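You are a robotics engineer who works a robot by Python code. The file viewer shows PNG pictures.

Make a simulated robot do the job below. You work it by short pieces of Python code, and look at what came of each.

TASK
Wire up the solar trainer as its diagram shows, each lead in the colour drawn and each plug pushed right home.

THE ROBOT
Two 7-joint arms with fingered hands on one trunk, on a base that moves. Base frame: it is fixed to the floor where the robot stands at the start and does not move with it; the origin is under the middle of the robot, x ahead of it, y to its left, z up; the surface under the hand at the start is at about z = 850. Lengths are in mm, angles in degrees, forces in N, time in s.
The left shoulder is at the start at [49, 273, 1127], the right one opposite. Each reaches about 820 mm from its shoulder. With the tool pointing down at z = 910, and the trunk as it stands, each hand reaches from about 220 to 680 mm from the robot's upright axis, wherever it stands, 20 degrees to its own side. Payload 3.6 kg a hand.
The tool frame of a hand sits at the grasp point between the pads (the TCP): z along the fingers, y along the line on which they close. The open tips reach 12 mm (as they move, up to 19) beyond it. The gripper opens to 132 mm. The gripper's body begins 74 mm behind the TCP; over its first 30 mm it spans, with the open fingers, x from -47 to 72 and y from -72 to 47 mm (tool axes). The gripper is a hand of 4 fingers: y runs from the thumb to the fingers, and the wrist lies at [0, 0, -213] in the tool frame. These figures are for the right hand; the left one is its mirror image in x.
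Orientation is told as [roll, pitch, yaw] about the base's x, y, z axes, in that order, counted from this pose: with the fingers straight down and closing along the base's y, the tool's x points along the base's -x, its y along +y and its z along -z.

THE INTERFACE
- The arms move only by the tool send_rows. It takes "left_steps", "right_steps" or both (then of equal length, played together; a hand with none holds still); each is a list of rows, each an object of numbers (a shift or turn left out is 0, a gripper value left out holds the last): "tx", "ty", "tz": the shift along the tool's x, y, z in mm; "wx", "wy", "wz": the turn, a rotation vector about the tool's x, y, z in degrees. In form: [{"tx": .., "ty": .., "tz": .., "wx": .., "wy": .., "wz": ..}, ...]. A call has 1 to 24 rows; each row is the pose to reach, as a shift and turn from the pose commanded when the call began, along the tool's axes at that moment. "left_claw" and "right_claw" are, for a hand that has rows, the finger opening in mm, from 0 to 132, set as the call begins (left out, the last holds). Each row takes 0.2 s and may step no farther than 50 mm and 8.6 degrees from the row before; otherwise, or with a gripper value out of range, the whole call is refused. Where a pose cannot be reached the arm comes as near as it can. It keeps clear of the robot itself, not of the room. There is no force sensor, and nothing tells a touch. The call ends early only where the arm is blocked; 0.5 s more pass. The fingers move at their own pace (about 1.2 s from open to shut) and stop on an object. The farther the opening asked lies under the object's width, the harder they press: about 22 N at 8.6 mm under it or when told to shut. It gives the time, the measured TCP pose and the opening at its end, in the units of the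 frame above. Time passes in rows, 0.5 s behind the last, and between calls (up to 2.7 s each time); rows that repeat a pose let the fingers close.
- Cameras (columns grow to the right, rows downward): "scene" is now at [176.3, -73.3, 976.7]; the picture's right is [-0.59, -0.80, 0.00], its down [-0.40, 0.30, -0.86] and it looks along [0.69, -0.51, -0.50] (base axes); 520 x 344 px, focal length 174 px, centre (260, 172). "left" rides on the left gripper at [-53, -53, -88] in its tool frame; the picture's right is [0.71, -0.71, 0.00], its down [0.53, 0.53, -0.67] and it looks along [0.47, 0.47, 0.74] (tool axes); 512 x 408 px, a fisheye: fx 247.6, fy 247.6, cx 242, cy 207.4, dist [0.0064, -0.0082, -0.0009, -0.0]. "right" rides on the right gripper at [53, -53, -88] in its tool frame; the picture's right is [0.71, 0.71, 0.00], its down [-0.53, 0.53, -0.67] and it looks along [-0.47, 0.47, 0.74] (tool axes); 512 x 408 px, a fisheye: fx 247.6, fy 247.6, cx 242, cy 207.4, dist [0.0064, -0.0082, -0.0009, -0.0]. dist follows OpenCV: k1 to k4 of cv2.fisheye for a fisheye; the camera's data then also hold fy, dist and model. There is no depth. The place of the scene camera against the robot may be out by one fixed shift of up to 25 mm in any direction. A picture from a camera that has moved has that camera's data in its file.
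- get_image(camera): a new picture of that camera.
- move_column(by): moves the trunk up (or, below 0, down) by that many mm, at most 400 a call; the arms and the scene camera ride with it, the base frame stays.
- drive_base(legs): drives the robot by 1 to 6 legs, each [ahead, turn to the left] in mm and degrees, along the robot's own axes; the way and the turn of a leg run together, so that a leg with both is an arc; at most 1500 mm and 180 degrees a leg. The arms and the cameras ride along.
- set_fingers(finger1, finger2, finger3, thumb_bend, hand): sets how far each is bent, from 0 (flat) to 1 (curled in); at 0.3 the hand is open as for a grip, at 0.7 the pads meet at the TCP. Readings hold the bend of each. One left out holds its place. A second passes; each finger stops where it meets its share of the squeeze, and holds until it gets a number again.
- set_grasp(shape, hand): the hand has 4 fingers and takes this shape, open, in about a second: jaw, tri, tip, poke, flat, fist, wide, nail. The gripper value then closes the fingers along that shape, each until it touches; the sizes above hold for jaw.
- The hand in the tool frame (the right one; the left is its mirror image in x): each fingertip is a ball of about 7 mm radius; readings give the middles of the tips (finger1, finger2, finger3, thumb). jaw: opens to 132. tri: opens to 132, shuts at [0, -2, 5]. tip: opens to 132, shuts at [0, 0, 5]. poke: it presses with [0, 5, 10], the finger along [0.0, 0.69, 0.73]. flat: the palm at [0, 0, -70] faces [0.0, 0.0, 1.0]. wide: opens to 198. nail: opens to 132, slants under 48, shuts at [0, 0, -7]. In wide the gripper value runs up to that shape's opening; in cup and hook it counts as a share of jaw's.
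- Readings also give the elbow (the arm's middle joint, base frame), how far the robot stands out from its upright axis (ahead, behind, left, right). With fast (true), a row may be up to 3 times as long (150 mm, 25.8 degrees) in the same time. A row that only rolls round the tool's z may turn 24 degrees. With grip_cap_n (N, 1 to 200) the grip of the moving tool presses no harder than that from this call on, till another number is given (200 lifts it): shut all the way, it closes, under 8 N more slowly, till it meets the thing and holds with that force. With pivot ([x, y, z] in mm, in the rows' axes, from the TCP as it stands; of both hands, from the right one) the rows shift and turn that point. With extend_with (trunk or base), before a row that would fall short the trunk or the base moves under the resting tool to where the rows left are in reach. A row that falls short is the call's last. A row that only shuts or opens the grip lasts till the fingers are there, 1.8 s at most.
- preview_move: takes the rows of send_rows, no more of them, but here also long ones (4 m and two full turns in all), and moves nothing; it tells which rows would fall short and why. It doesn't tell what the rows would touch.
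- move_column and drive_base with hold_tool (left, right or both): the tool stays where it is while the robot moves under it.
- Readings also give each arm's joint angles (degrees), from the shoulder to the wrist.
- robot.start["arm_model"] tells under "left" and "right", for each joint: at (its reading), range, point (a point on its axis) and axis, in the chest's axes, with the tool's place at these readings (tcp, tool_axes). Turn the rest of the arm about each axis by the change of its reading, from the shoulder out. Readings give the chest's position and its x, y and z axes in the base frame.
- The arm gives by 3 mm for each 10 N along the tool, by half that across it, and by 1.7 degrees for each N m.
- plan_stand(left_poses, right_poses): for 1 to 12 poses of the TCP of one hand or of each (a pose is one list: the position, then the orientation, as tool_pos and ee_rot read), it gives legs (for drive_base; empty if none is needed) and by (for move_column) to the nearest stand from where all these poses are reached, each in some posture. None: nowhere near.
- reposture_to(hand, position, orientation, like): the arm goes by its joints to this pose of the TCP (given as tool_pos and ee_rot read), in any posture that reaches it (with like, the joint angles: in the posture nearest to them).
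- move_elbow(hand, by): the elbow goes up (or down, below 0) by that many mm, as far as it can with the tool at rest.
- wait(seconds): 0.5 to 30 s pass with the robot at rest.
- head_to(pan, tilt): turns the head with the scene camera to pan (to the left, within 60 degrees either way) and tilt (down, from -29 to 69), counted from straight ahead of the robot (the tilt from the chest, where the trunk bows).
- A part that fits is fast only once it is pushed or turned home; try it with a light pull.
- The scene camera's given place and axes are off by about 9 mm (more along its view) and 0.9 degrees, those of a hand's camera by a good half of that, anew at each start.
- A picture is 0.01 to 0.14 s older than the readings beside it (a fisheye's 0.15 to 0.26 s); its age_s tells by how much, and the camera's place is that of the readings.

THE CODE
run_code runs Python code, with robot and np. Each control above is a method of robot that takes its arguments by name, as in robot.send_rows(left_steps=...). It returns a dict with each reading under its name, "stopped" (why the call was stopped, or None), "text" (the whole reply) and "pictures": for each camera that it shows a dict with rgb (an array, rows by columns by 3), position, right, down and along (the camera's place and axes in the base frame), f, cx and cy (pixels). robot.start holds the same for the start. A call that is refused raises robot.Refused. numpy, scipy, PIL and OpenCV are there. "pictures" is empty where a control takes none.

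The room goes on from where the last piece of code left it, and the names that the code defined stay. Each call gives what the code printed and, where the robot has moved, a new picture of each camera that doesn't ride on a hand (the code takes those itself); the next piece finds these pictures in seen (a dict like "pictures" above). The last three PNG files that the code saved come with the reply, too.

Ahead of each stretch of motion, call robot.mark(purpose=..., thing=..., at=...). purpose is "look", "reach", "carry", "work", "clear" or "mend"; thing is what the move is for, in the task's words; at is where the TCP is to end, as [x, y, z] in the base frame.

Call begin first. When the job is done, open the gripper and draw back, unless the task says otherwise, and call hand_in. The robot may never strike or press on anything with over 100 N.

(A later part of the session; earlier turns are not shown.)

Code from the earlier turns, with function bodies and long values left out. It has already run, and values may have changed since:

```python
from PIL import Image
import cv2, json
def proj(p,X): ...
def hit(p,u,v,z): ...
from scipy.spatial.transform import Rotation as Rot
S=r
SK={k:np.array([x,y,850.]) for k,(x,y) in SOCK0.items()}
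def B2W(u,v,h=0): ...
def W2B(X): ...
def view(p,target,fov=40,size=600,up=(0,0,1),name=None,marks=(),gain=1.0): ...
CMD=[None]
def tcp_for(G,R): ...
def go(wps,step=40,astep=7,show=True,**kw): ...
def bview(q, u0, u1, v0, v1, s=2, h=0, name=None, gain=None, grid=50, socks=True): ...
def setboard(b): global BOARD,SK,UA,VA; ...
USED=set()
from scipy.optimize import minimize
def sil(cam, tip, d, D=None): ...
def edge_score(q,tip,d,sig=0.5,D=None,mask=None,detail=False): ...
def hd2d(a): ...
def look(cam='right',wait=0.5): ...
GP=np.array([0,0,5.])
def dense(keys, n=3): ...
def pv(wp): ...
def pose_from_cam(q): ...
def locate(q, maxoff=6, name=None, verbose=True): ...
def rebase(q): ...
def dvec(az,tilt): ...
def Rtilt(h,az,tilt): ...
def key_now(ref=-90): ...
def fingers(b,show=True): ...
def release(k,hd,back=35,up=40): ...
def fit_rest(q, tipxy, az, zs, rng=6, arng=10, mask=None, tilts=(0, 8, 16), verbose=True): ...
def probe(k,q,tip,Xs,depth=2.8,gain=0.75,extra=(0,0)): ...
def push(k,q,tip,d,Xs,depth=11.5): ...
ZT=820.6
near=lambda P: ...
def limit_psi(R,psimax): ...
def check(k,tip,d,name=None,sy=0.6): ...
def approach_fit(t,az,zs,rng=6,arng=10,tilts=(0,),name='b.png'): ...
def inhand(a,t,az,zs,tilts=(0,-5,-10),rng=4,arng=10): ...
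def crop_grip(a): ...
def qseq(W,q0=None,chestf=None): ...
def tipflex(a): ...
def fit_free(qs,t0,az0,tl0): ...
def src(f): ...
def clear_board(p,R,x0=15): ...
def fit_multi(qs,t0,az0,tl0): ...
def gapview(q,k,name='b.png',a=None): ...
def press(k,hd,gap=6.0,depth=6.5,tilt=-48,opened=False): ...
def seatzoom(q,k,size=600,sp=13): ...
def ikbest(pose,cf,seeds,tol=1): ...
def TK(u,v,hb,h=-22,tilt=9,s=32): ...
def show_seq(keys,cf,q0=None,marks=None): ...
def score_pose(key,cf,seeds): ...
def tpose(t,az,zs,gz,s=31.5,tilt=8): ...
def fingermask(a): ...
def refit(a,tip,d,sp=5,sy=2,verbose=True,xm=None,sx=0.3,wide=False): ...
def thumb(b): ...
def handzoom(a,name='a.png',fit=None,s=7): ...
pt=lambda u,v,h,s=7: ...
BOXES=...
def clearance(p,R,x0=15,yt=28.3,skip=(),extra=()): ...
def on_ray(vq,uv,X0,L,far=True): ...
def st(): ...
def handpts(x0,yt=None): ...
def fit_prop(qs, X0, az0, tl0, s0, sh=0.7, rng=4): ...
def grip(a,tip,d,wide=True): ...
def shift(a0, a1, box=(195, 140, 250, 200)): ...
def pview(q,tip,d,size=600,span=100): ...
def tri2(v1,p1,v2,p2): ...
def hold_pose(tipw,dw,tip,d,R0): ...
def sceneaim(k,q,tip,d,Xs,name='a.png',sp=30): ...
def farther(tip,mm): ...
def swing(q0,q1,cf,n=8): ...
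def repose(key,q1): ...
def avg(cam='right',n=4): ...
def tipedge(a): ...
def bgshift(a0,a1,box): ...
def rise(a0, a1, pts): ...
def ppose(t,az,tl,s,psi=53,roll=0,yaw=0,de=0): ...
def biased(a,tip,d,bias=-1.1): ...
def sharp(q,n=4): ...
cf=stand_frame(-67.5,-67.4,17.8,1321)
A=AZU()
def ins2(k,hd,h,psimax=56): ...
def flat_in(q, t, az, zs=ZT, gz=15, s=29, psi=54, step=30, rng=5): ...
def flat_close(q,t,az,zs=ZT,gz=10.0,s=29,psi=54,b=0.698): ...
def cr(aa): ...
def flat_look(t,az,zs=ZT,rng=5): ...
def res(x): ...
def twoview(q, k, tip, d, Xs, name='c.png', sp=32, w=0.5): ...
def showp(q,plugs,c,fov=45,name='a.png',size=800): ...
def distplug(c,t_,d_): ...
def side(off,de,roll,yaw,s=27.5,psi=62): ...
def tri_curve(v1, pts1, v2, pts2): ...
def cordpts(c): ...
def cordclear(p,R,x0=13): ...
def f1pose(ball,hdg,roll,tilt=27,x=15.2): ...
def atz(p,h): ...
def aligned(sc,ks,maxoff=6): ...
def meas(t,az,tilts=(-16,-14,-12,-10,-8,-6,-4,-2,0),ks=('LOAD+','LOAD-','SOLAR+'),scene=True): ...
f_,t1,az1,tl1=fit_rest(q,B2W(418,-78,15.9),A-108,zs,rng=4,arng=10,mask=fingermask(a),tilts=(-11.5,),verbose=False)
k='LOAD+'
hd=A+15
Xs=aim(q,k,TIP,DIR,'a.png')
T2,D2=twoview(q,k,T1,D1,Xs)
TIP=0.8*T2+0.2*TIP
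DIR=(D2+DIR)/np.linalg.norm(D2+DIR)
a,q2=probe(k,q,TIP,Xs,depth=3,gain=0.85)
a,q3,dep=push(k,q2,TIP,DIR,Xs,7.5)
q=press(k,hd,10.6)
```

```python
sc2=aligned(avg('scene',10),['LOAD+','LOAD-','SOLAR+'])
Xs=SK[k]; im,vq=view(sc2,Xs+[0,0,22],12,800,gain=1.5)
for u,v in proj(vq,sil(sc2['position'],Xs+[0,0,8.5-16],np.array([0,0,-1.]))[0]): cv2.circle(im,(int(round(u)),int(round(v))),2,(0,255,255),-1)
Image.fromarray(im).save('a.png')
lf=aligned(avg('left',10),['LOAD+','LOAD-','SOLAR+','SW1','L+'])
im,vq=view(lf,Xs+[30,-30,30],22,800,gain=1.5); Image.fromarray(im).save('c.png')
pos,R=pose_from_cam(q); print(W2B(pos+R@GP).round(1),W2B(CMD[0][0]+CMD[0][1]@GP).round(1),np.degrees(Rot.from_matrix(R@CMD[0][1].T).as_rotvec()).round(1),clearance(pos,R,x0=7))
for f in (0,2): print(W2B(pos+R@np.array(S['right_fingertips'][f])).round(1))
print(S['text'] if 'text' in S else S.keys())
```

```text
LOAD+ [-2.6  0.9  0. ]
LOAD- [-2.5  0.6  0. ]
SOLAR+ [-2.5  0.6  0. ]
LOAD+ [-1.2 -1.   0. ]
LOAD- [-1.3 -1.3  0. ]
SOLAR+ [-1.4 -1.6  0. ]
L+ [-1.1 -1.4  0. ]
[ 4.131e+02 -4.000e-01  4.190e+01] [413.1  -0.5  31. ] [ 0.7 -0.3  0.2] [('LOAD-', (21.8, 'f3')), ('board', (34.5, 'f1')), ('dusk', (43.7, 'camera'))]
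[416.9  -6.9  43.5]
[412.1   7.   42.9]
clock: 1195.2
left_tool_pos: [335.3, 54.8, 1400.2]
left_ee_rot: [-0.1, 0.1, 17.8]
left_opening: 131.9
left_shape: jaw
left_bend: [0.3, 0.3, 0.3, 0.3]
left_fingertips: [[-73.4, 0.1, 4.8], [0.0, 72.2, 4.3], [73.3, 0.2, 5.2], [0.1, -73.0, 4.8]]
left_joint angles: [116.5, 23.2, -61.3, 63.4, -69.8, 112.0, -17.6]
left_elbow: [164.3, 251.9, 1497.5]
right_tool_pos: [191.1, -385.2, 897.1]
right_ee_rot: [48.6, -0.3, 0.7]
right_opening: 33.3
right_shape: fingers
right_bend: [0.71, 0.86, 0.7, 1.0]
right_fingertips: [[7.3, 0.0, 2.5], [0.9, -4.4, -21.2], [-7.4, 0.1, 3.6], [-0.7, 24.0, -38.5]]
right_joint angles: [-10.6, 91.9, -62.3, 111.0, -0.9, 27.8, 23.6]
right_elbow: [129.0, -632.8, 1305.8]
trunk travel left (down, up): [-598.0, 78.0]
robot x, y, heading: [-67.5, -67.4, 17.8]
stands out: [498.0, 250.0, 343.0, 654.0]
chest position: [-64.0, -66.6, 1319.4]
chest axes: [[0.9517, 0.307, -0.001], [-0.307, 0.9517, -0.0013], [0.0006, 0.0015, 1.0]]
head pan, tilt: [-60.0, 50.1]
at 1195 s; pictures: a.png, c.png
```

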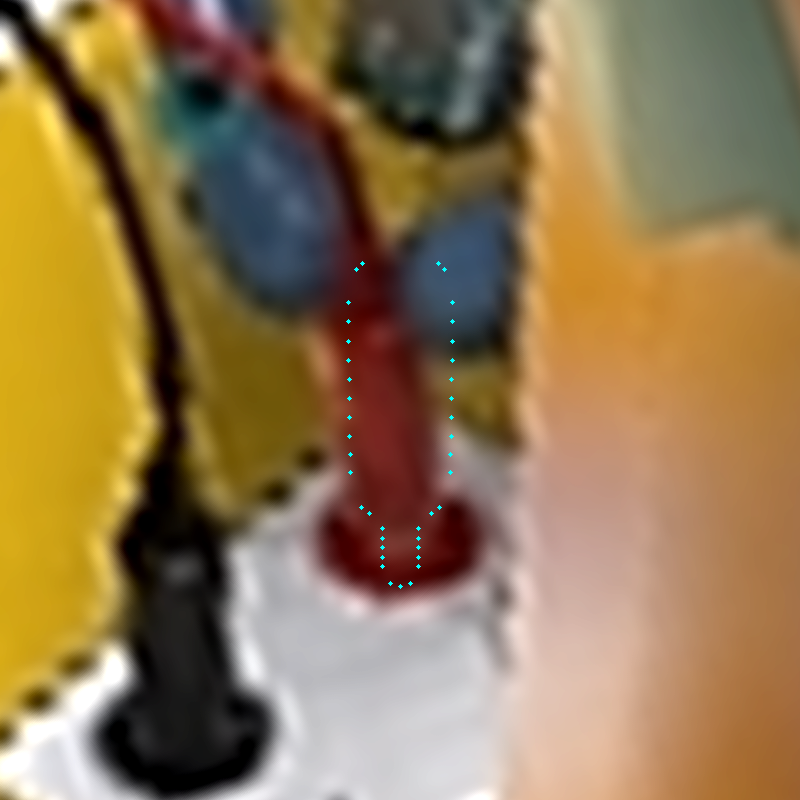

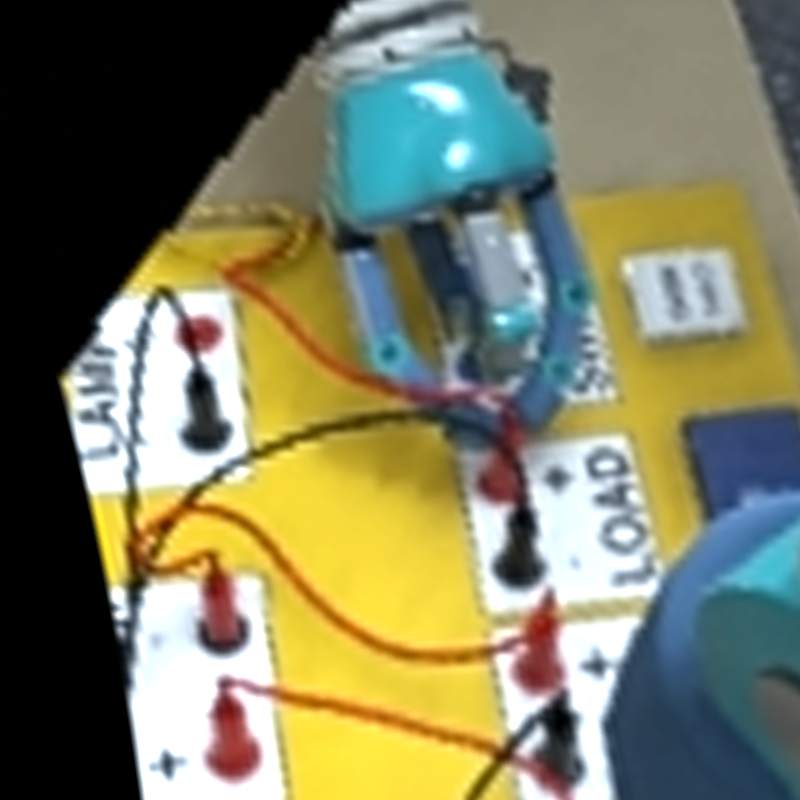

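```python
robot.mark(purpose='mend',thing='red plug leaning in LOAD+',at=[float(x) for x in (SK[k]+[0,0,46]).round()])
p_,R_=CMD[0]
go([(p_+[0,0,15.5],R_)],step=6,show=False)
def lean(k,gap=8.5,w=0.7,name='a.png'):
    a=look(); q=locate(sharp(a)); sc=aligned(avg('scene',10),['LOAD+','LOAD-','SOLAR+'] if k=='LOAD+' else [k]); m=fingermask(a); Xs=SK[k]
    def pose(x):
        d=-(np.tan(np.radians(x[0]))*UA+np.tan(np.radians(x[1]))*VA+[0,0,1.]); d/=np.linalg.norm(d); return Xs+(16-x[2])*d,d
    c=lambda x,s:-edge_score(q,*pose(x),s,None,m)-w*edge_score(sc,*pose(x),s*0.7,None,None)
    rs=[]
    for x0 in ((0,0),(-6,1),(4,-1),(-3,0)):
        x=np.r_[x0,gap]
        for s in (1.0,0.4): r=minimize(c,x,args=(s,),method='Nelder-Mead',options=dict(initial_simplex=x+np.vstack([0*x,np.diag([2,2,1.])]),xatol=.03,fatol=.005)); x=r.x
        rs.append((r.fun,x))
    f,x=min(rs,key=lambda t:t[0]); print('lean u,v, gap',x.round(1),round(-f,1)); ims=[]
    for qq in (q,sc):
        cc=Xs+[0,0,25]; im,vq=view(qq,cc,2*np.degrees(np.arctan(36/np.linalg.norm(cc-qq['position']))),600,gain=1.5)
        for u,v in proj(vq,sil(qq['position'],*pose(x))[0]): cv2.circle(im,(int(round(u)),int(round(v))),2,(0,255,255),-1)
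        ims.append(im)
    Image.fromarray(np.hstack(ims)).save(name); pos,R=pose_from_cam(q); print('G',W2B(pos+R@GP).round(1),S['right_fingertips'][0],S['right_fingertips'][2]); return a,q,x
a,q,x=lean(k)
```

```text
located by 2 sockets: shift [-1.4 -0.4 -1.7] rot [ 0.04 -0.01  0.01] rms 0.01
LOAD+ [-2.4  1.3  0. ]
LOAD- [-2.6  0.5  0. ]
SOLAR+ [-2.5  0.3  0. ]
lean u,v, gap [14.5 -4.7  9.3] 100.7
G [ 4.143e+02 -1.000e-01  4.450e+01] [5.2, -0.3, 3.9] [-3.7, 0.3, 2.4]
at 1197 s; pictures: scene, a.png
```

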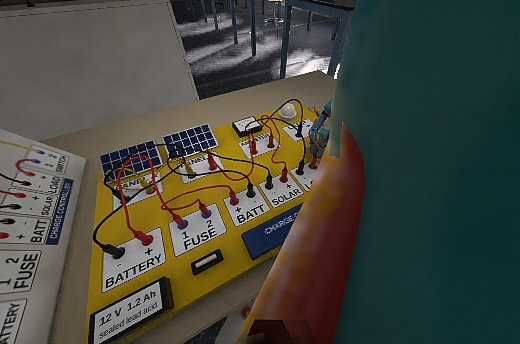

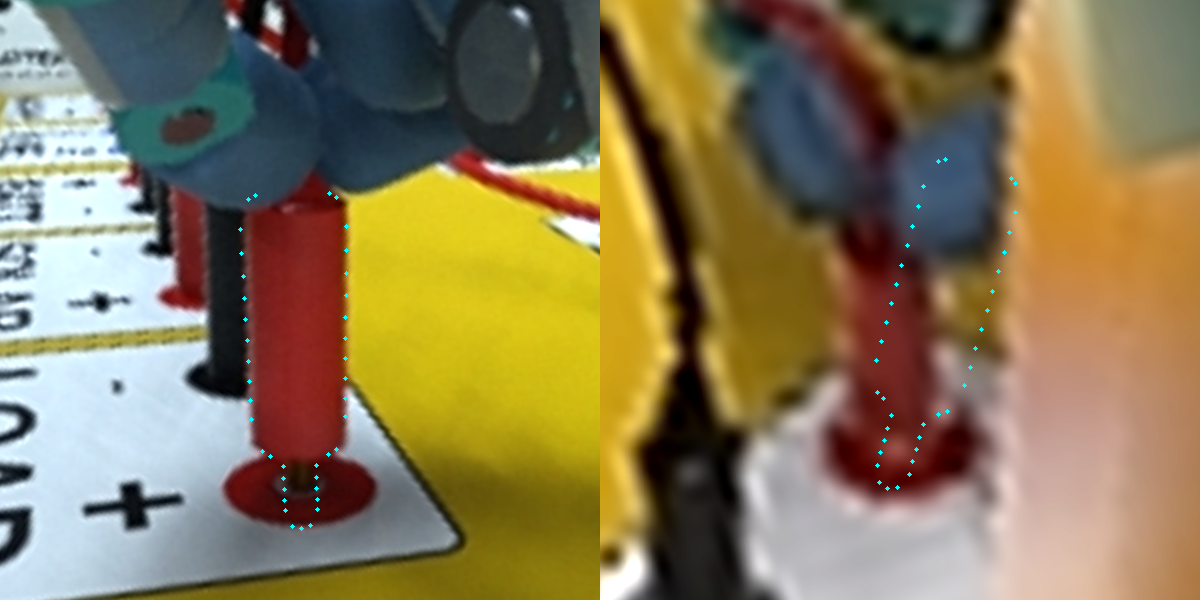

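```python
sc=aligned(avg('scene',16),['LOAD+','LOAD-','SOLAR+']); Xs=SK[k]; ld=hd2d(hd+180); los=(Xs-q['position']); los[2]=0; los/=np.linalg.norm(los)
ims=[]
for L in (None,3,6):
    cc=Xs+[0,0,25]; im,vq=view(sc,cc,2*np.degrees(np.arctan(30/np.linalg.norm(cc-sc['position']))),500,gain=1.6)
    if L is not None:
        d_=-(np.tan(np.radians(L))*los+[0,0,1.]); d_/=np.linalg.norm(d_)
        for u,v in proj(vq,sil(sc['position'],Xs+[0,0,-3]+4.5*d_,d_)[0]): cv2.circle(im,(int(round(u)),int(round(v))),1,(0,255,255),-1)
    ims.append(im)
Image.fromarray(np.hstack(ims)).save('a.png')
```

```text
LOAD+ [-2.4  1.3  0. ]
LOAD- [-2.6  0.5  0. ]
SOLAR+ [-2.5  0.3  0. ]
at 1197 s; pictures: a.png
```

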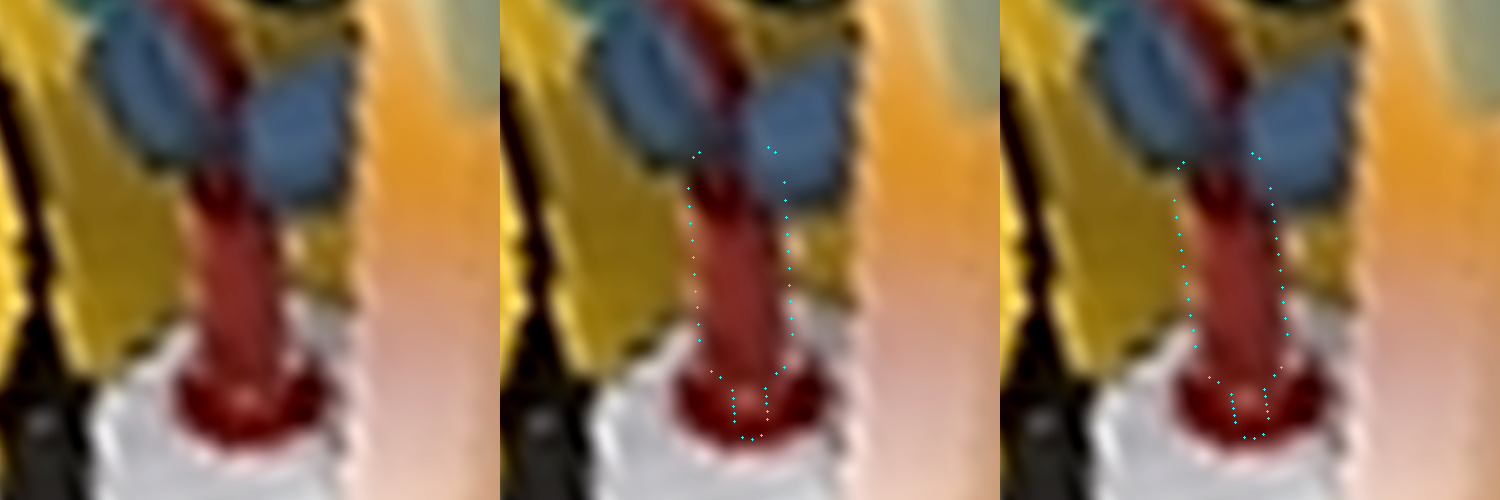

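```python
rebase(q); R=Rtilt('right',hd,-48); Xs=SK[k]
fingers(0.68)
go([(tcp_for(Xs+[0,0,46.5]+4.6*los,R),R)],step=5,show=False)
fingers(0.73)
go([(tcp_for(Xs+[0,0,46.0]+0.0*los,R),R)],step=3,show=False)
def leanview(k,Ls=(0,3),gap=8.5):
    a=look(); q=locate(sharp(a)); pos,R=pose_from_cam(q); print('G',W2B(pos+R@GP).round(1),S['right_fingertips'][0],S['right_fingertips'][2])
    sc=aligned(avg('scene',16),['LOAD+','LOAD-','SOLAR+']); Xs=SK[k]; ims=[]
    for L in (None,)+tuple(Ls):
        cc=Xs+[0,0,25]; im,vq=view(sc,cc,2*np.degrees(np.arctan(30/np.linalg.norm(cc-sc['position']))),500,gain=1.6)
        if L is not None:
            d_=-(np.tan(np.radians(L))*los+[0,0,1.]); d_/=np.linalg.norm(d_)
            for u,v in proj(vq,sil(sc['position'],Xs+[0,0,-3]+(13-gap)*d_,d_)[0]): cv2.circle(im,(int(round(u)),int(round(v))),1,(0,255,255),-1)
        ims.append(im)
    Image.fromarray(np.hstack(ims)).save('a.png'); gapview(q,k,a=a); return a,q
a,q=leanview(k)
```

```text
tips [10.5, 0.7, 5.2] [-10.4, 0.7, 4.8]
  tips [6.8, 0.7, 3.5] [-6.3, 1.3, 4.0]
located by 2 sockets: shift [-0.3  0.8 -0.7] rot [ 0.06  0.01 -0.  ] rms 0.05
G [ 4.14e+02 -4.00e-01  4.67e+01] [6.8, 0.7, 3.5] [-6.3, 1.3, 4.0]
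LOAD+ [-2.3  1.3  0. ]
LOAD- [-2.6  0.7  0. ]
SOLAR+ [-2.6  0.4  0. ]
at 1201 s; pictures: scene, a.png, b.png
```

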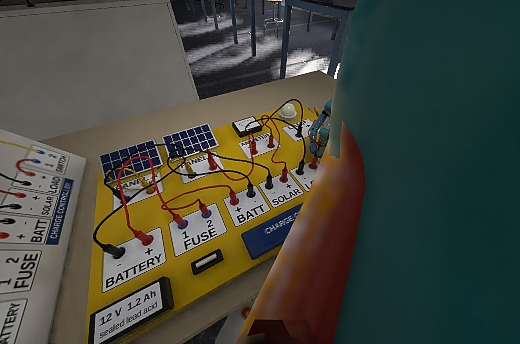

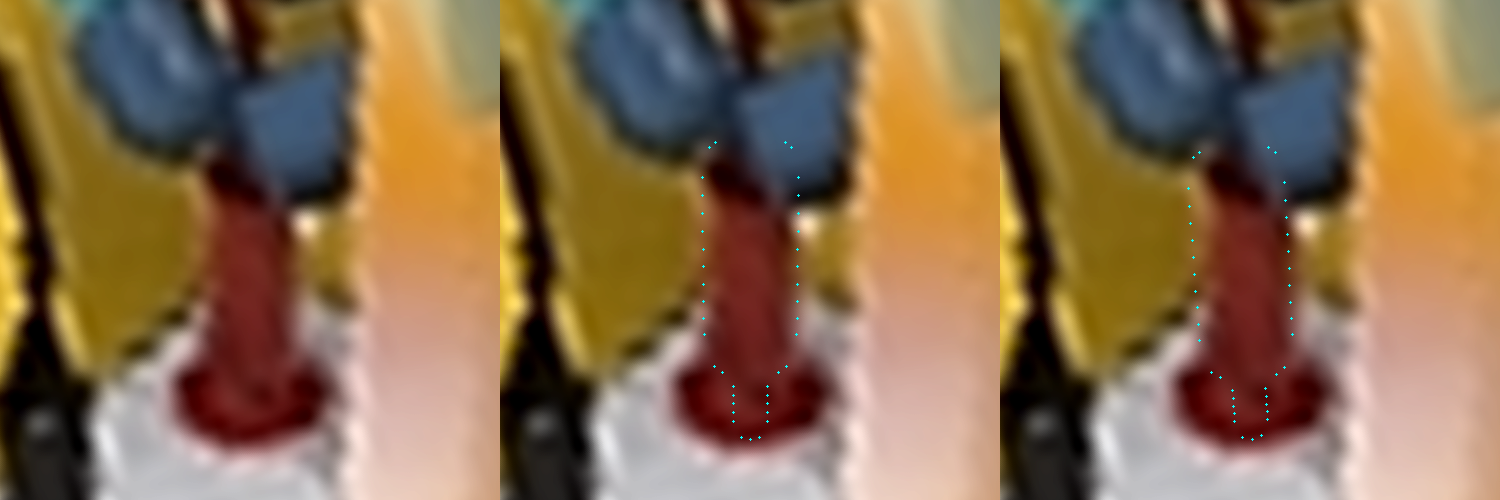

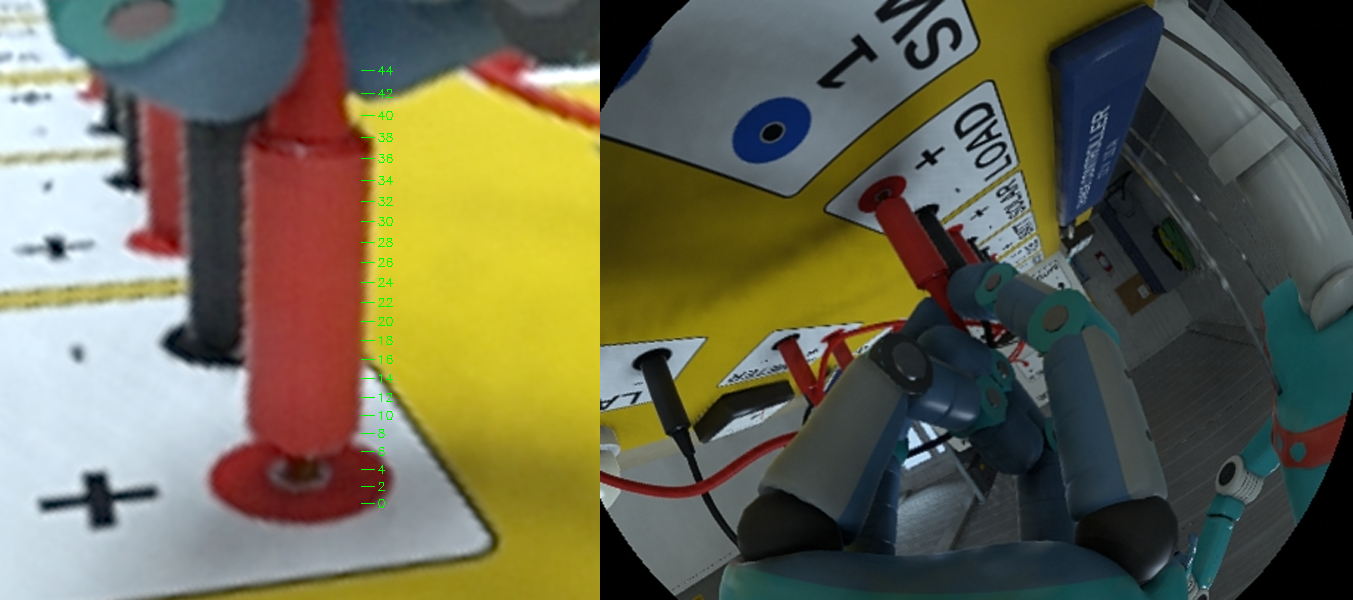

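```python
rebase(q); robot.mark(purpose='work',thing='press the red plug home in LOAD+',at=[float(x) for x in (SK[k]+[0,0,33]).round()])
go([(tcp_for(Xs+[0,0,31.5]+1.6*los,R),R)],step=4,show=False)
a,q=leanview(k,gap=0); print('give',(pose_from_cam(q)[0]-CMD[0][0]).round(1))
```

```text
located by 2 sockets: shift [ 0.5 -1.  -0.4] rot [ 0.02 -0.01 -0.01] rms 0.02
G [412.1  -0.7  36.5] [3.8, -0.4, 3.8] [-2.8, 0.1, 3.7]
LOAD+ [-2.4  1.4  0. ]
LOAD- [-2.7  0.8  0. ]
SOLAR+ [-2.7  0.5  0. ]
give [-0.7  1.6  4.9]
at 1203 s; pictures: scene, a.png, b.png
```

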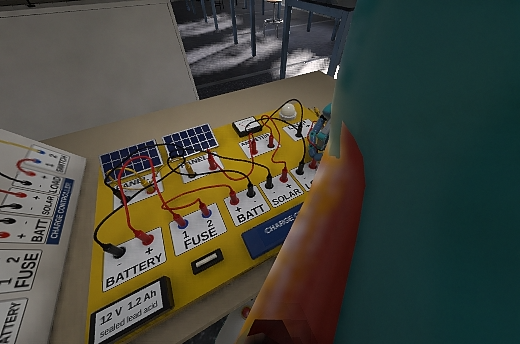

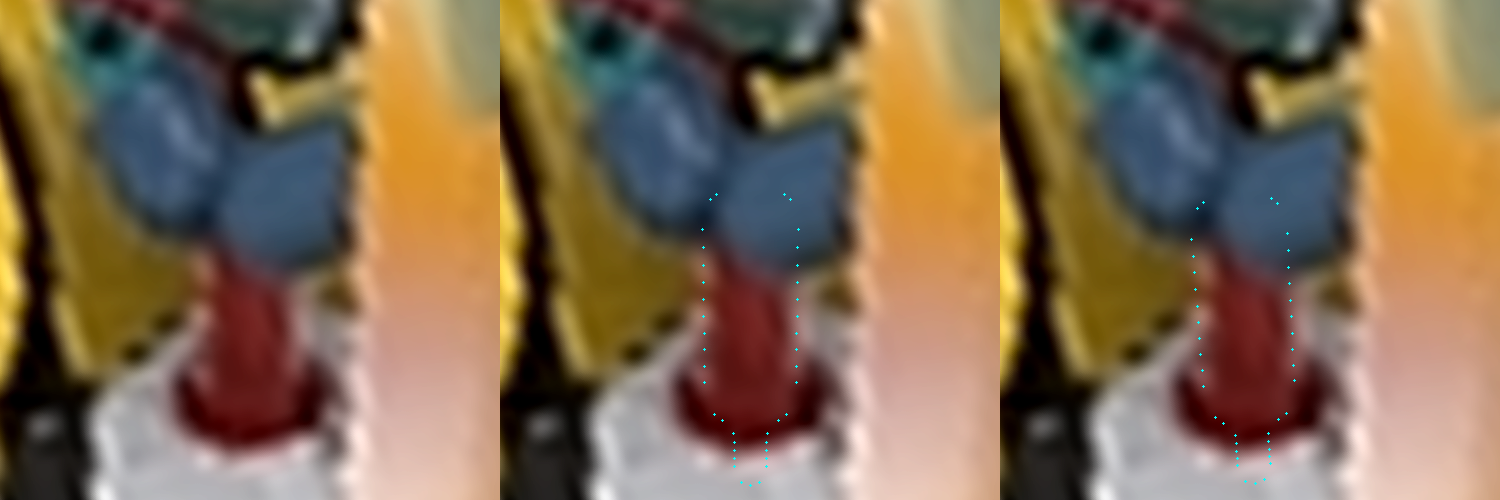

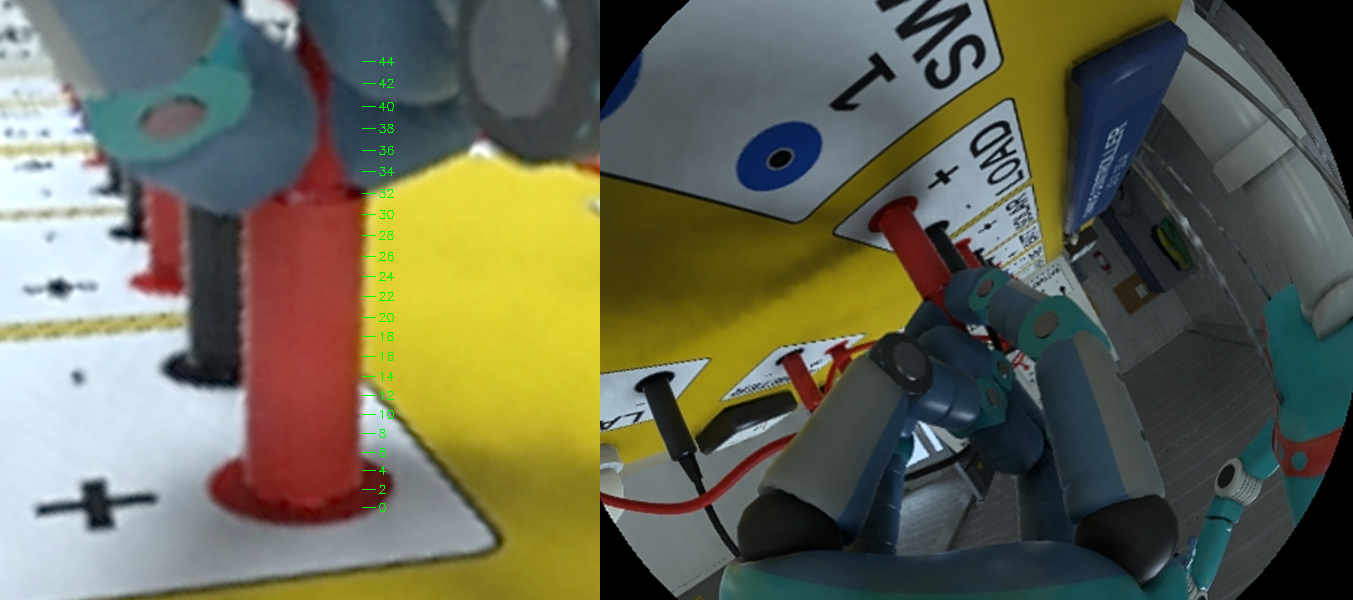

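```python
q=release(k,hd,back=40,up=50)
gapview(q,k,'a.png')
lf=avg('left',8); view(lf,B2W(590,-20,-20),26,800,gain=1.6,name='c.png')
Image.fromarray(cv2.resize(q['rgb'],None,fx=2,fy=2,interpolation=cv2.INTER_CUBIC)).save('b.png'); print(key_now(),USED)
```

```text
located by 3 sockets: shift [-0.9 -0.6 -1.2] rot [0.05 0.01 0.03] rms 0.03
[np.float64(452.17119878863406), np.float64(11.076548629198998), np.float64(81.39392754786775), np.float64(-89.61279525756271), np.float64(92.9232848949184)] {'B-', 'B+', 'A-', 'A+', 'SOLAR-', 'LOAD+', 'F2', 'AM-', 'BATTERY+', 'BATTERY-', 'F1', 'AM+', 'BATT+', 'L-', 'BATT-', 'SOLAR+', 'LOAD-'}
at 1206 s; pictures: scene, a.png, c.png, b.png
```

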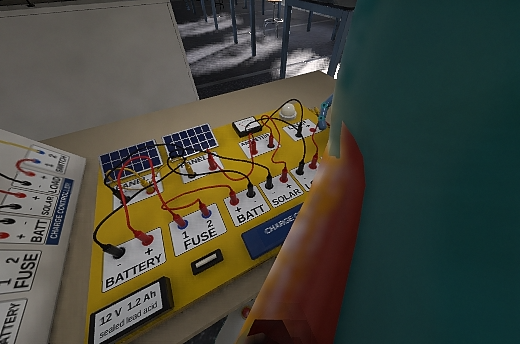

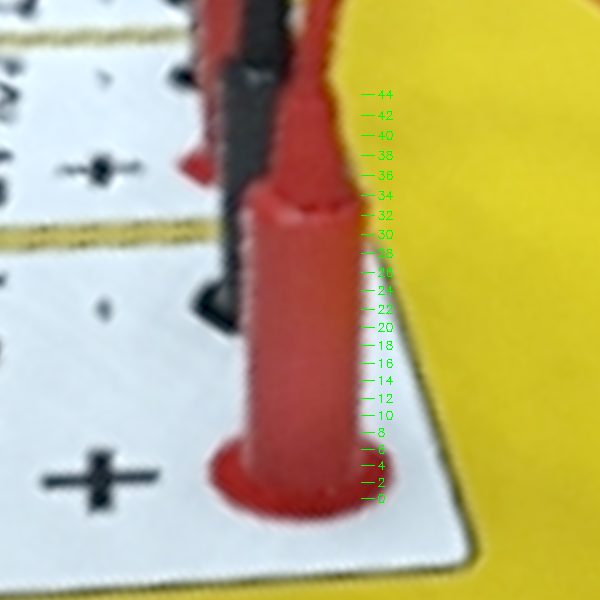

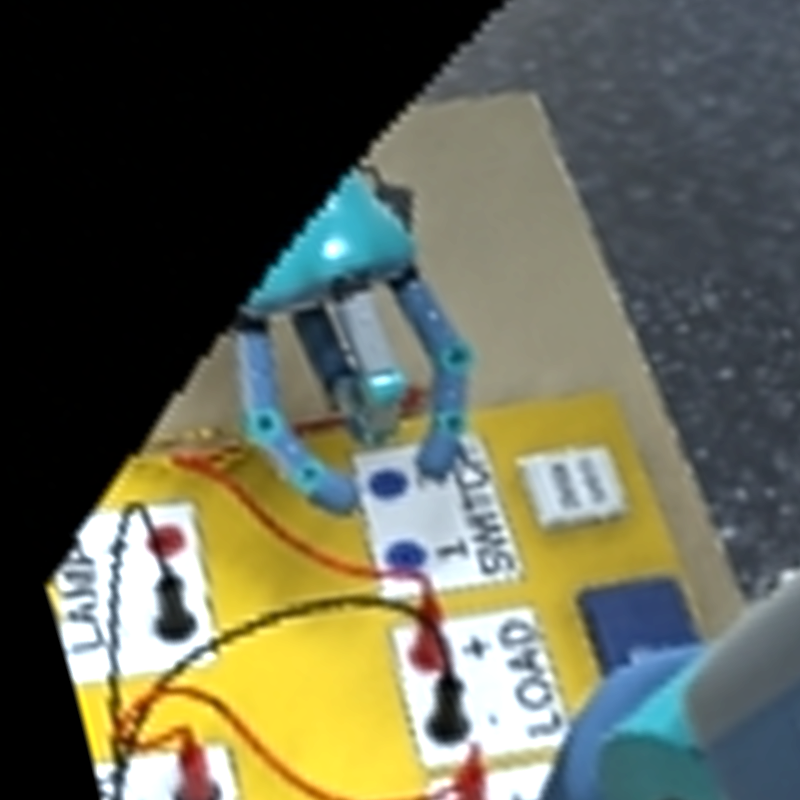

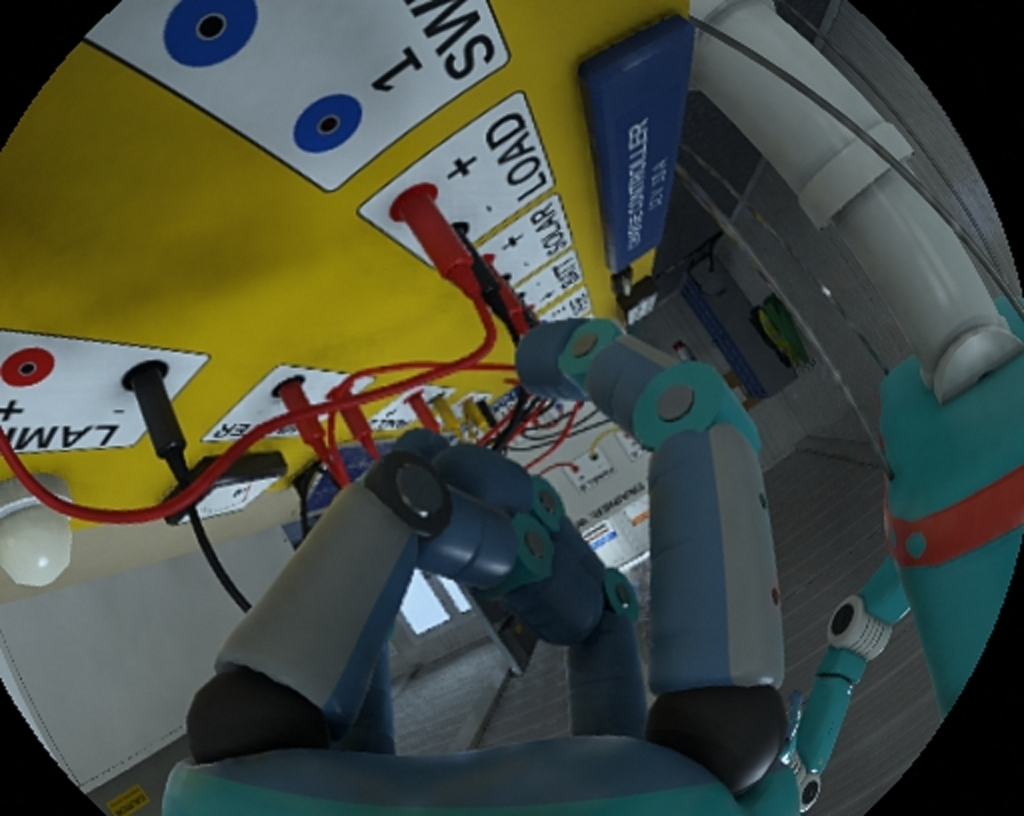

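```python
lfa=aligned(lf,['LOAD+','LOAD-','SW1','SW2','L+'])
im,vl=view(lfa,B2W(590,20,-20),16,900,gain=1.6,name='a.png')
print(BOXES)
for px in ((600,400),):
    pass
for P in ((590,-30,-24),(590,0,-24),(590,60,-28),(610,-30,-24),(558.5,0,0),(558.5,100,0)): print(P,proj(vl,B2W(*P)).round())
```

```text
LOAD+ [ 0.2 -0.3  0. ]
LOAD- [-0.3 -0.7  0. ]
SW1 [-0.5 -0.9  0. ]
SW2 [-0.4 -1.   0. ]
L+ [-0.  -1.2  0. ]
{'board': (-43, 558.5, -125, 255, 0), 'ammeter': (305, 377.5, 173, 235, 20), 'controller': (190, 430.5, -120, -73, 13), 'dusk': (460, 520, -112, -68, 15), 'battery': (-25, 72, -120, -80, 20), 'fuse': (105, 160, -95, -77, 10)}
(590, -30, -24) [624. 444.]
(590, 0, -24) [520. 453.]
(590, 60, -28) [310. 482.]
(610, -30, -24) [613. 394.]
(558.5, 0, 0) [538. 476.]
(558.5, 100, 0) [170. 510.]
at 1206 s; pictures: a.png
```

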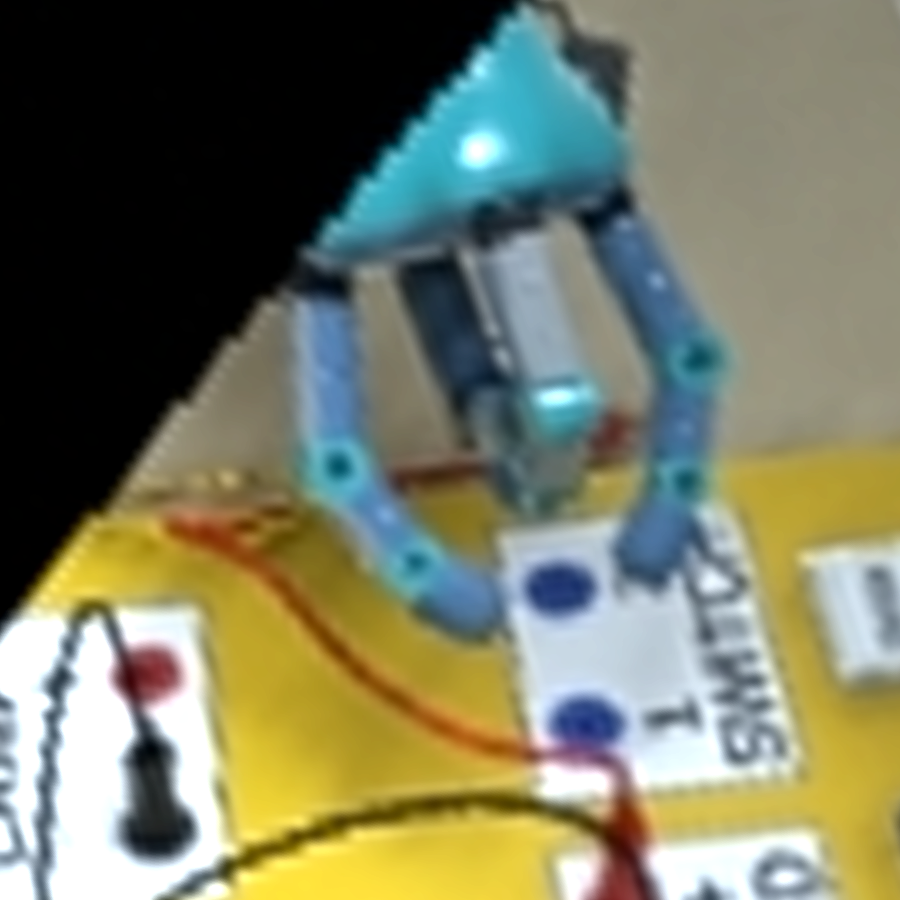

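```python
k0=key_now()
K=[k0,[500,0,92,A+8,76],[562,-8,80,A-38,44],[596,-16,28,A-82,22]]
show_seq(K,cf); wp=dense(K); ok=pv(wp)
print(min((clearance(*w,x0=19)[0][1][0],clearance(*w,x0=19)[0]) for w in wp))
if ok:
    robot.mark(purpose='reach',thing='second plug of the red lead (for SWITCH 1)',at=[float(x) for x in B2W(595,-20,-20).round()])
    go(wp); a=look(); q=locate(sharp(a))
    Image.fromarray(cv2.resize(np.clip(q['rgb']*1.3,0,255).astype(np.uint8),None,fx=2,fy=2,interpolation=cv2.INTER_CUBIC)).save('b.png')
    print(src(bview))
```

```text
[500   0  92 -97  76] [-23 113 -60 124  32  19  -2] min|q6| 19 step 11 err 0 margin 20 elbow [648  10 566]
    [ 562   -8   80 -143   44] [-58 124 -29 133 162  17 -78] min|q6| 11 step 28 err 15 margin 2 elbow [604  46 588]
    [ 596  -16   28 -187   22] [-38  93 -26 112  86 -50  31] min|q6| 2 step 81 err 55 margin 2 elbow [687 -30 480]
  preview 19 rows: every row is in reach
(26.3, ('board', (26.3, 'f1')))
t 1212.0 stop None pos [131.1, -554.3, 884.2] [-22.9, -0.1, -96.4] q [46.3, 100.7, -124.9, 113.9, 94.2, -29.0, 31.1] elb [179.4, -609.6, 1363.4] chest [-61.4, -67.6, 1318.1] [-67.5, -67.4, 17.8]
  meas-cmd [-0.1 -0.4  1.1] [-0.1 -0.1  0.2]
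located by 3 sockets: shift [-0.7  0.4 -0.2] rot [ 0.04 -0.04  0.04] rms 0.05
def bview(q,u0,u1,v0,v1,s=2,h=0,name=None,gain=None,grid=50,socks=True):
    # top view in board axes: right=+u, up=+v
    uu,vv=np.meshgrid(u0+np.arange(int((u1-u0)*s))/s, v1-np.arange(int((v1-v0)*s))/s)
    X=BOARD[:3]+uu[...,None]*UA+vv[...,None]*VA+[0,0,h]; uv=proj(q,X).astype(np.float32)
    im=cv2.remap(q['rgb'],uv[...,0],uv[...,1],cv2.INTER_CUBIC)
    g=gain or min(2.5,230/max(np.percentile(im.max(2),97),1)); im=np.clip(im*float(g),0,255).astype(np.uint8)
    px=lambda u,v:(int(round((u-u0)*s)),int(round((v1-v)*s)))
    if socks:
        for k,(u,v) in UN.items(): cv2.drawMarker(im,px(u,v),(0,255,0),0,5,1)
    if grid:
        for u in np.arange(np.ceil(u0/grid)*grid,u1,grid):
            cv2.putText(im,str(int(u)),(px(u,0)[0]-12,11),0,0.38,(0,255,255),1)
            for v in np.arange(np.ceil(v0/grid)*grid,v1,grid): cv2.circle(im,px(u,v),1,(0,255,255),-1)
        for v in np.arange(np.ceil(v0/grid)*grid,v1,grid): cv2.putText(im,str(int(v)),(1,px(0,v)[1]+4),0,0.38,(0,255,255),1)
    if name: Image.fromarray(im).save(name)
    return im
at 1213 s; pictures: scene, b.png
```

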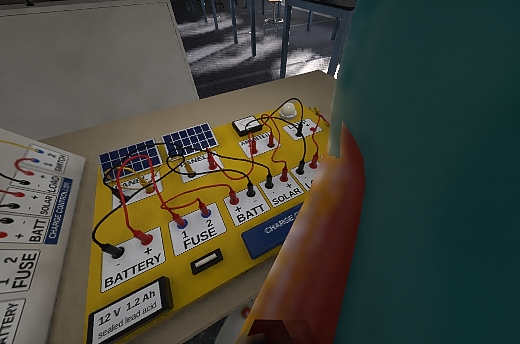

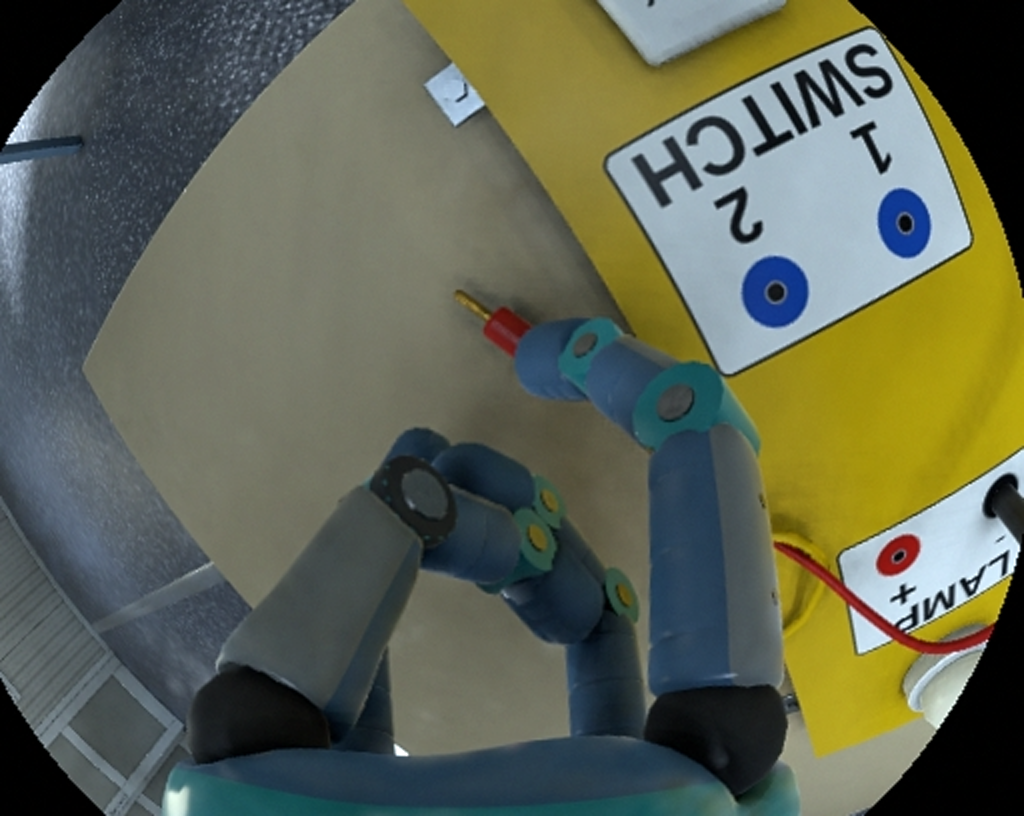

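```python
X=hit(q,228,146,ZT+5.7); X2=hit(q,250,164,ZT+5.7); az0=np.degrees(np.arctan2(*(X-X2)[[1,0]])); print(W2B(X).round(1),az0-A)
f_,t,az,tl=fit_rest(q,X,az0,ZT,rng=4,arng=10,mask=fingermask(a),tilts=(-8,0,8))
print(W2B(t).round(1),(az-A+180)%360-180,tl)
showp(q,[(t,az,tl)],t-25*dvec(az,tl),fov=30,name='a.png',size=600)
im=bview(q,440,700,-130,280,s=2.2,h=0); im2=bview(q,440,700,-130,280,s=2.2,h=-28); Image.fromarray(np.hstack([im,im2])).save('b.png')
lf=aligned(avg('left',8),['LOAD+','LOAD-','SW1','SW2','L+']); im,vl=view(lf,B2W(570,40,-10),22,800,gain=1.6,name='c.png')
```

```text
[604.6 -43.2 -24.2] -71.57807947238459
  fit by tilt [(-8, 38.2), (0, 40.1), (8, 40.6)]
[605.7 -43.4 -26.5] -65.47220081230824 8
LOAD+ [ 0.1 -0.4  0. ]
LOAD- [-0.4 -0.8  0. ]
SW1 [-0.6 -1.   0. ]
SW2 [-0.6 -1.1  0. ]
L+ [-0.1 -1.3  0. ]
at 1213 s; pictures: a.png, b.png, c.png
```

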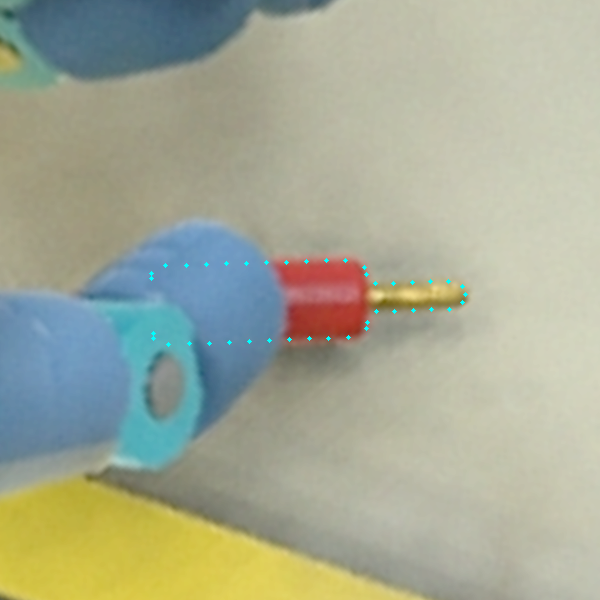

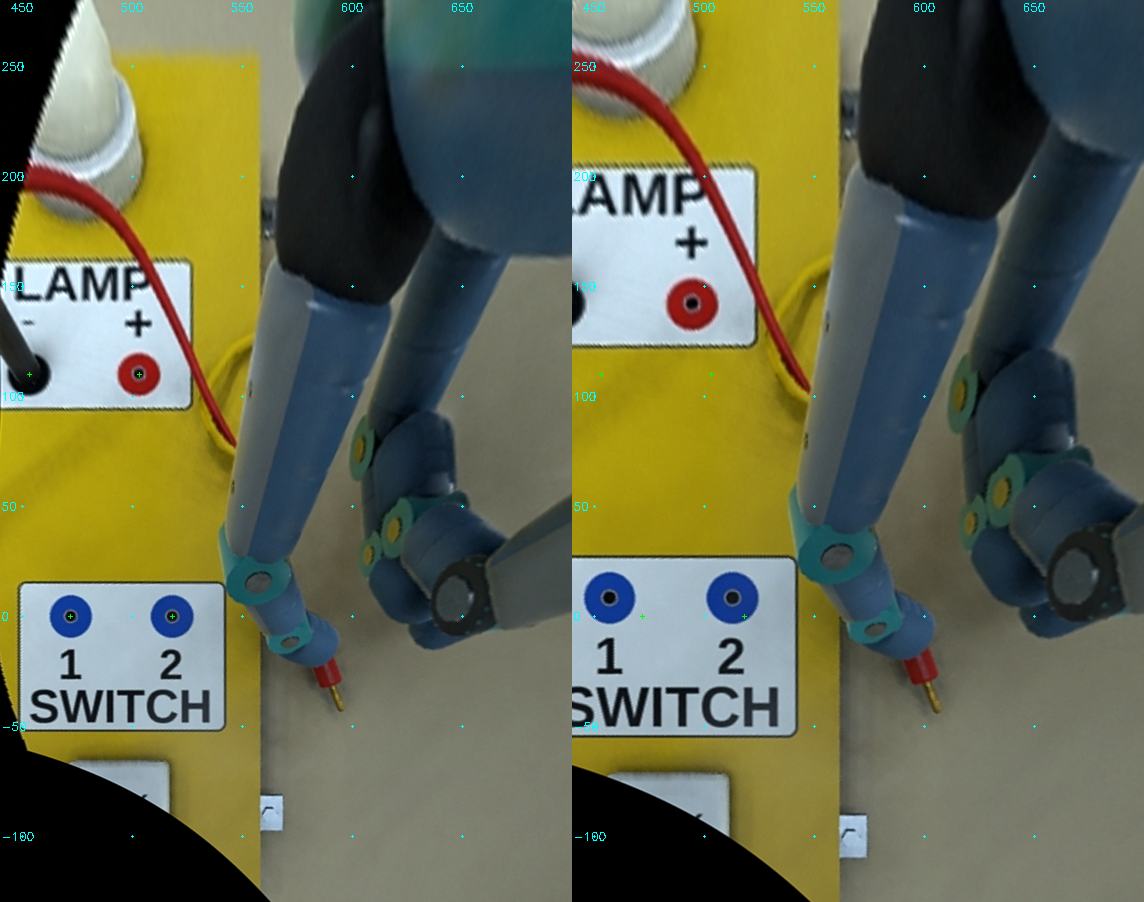

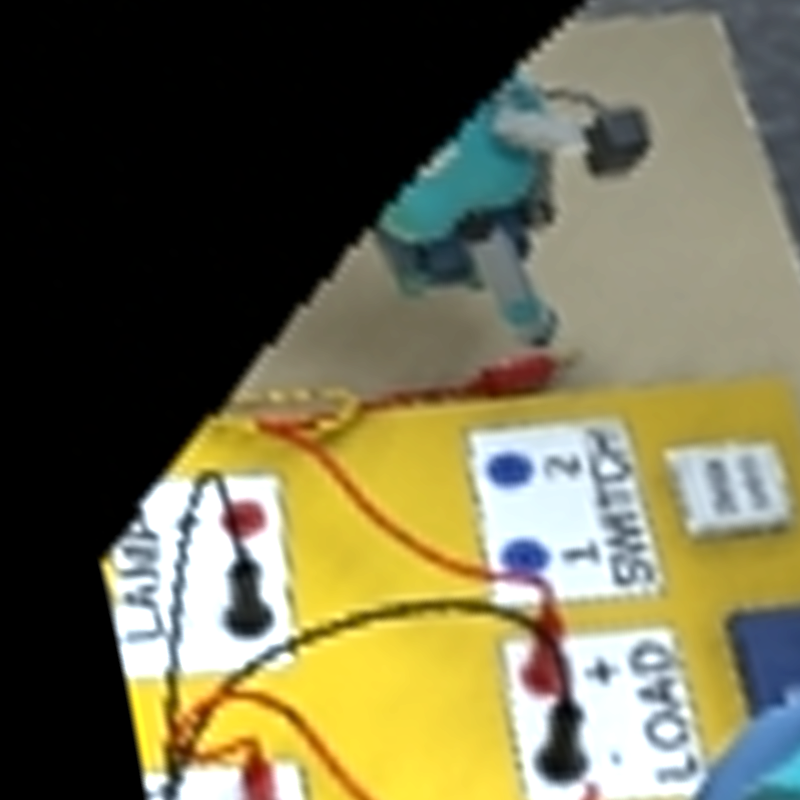

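```python
m=fingermask(a); ims=[]
for tl_ in (0,8,13,20):
    if tl_<=13: f_,t1,az1,tl1=fit_rest(q,t,A-68,ZT,rng=2,arng=10,mask=m,tilts=(tl_,),verbose=False)
    else: t1,az1,tl1=t1,az1+3,20
    print(tl_,W2B(t1).round(1),round((az1-A+180)%360-180,1),round(f_,1),round(edge_score(lf,t1,dvec(az1,tl1),0.4,None,None),1))
    im,vq=view(lf,t-25*dvec(az,0),6,400,gain=1.6)
    for u,v in proj(vq,sil(lf['position'],t1,dvec(az1,tl1))[0]): cv2.circle(im,(int(round(u)),int(round(v))),1,(0,255,255),-1)
    ims.append(im)
Image.fromarray(np.vstack([np.hstack(ims[:2]),np.hstack(ims[2:])])).save('a.png')
for tl_,az_ in ((0,-71),(8,-66),(13,-63)):
  for psi in (54,60):
    tt=B2W(605.7,-43.4,-29.9+max(2.1,5.7-16*np.sin(np.radians(tl_))))
    for yaw in (0,-8):
        p_,R_=ppose(tt,A+az_,tl_,31,psi=psi,yaw=yaw,de=0 if tl_ else 2); print(tl_,psi,yaw,W2B(p_+R_@GP).round(1),clearance(p_,R_,x0=14)[:2])
```

```text
0 [605.2 -44.  -24.2] -67.9 40.1 57.6
8 [605.7 -43.4 -26.5] -65.5 40.6 55.2
13 [606.1 -43.3 -27.9] -64.0 39.1 52.7
20 [606.1 -43.3 -27.9] -61.0 39.1 47.8
0 54 0 [595.6 -14.1 -22.2] [('board', (-6.7, 'f1')), ('table', (0.3, 'f1'))]
0 54 -8 [595.6 -14.1 -22.2] [('board', (-6.5, 'f1')), ('table', (0.3, 'f1'))]
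0 60 0 [595.6 -14.1 -22.2] [('board', (-6.0, 'f1')), ('table', (0.2, 'f1'))]
0 60 -8 [595.6 -14.1 -22.2] [('board', (-5.4, 'f1')), ('table', (0.2, 'f1'))]
8 54 0 [593.2 -15.4 -22.1] [('board', (-7.7, 'f1')), ('table', (0.3, 'f1'))]
8 54 -8 [593.2 -15.4 -22.1] [('board', (-6.9, 'f1')), ('table', (0.0, 'f3'))]
8 60 0 [593.2 -15.4 -22.1] [('board', (-6.2, 'f1')), ('table', (0.3, 'f1'))]
8 60 -8 [593.2 -15.4 -22.1] [('board', (-5.6, 'f1')), ('table', (0.0, 'f3'))]
13 54 0 [592.  -16.5 -20.8] [('board', (-5.6, 'f1')), ('table', (1.6, 'f1'))]
13 54 -8 [592.  -16.5 -20.8] [('board', (-4.6, 'f1')), ('table', (1.1, 'f3'))]
13 60 0 [592.  -16.5 -20.8] [('board', (-4.4, 'f1')), ('table', (1.6, 'f1'))]
13 60 -8 [592.  -16.5 -20.8] [('board', (-3.5, 'f1')), ('table', (1.1, 'f3'))]
at 1213 s; pictures: a.png
```

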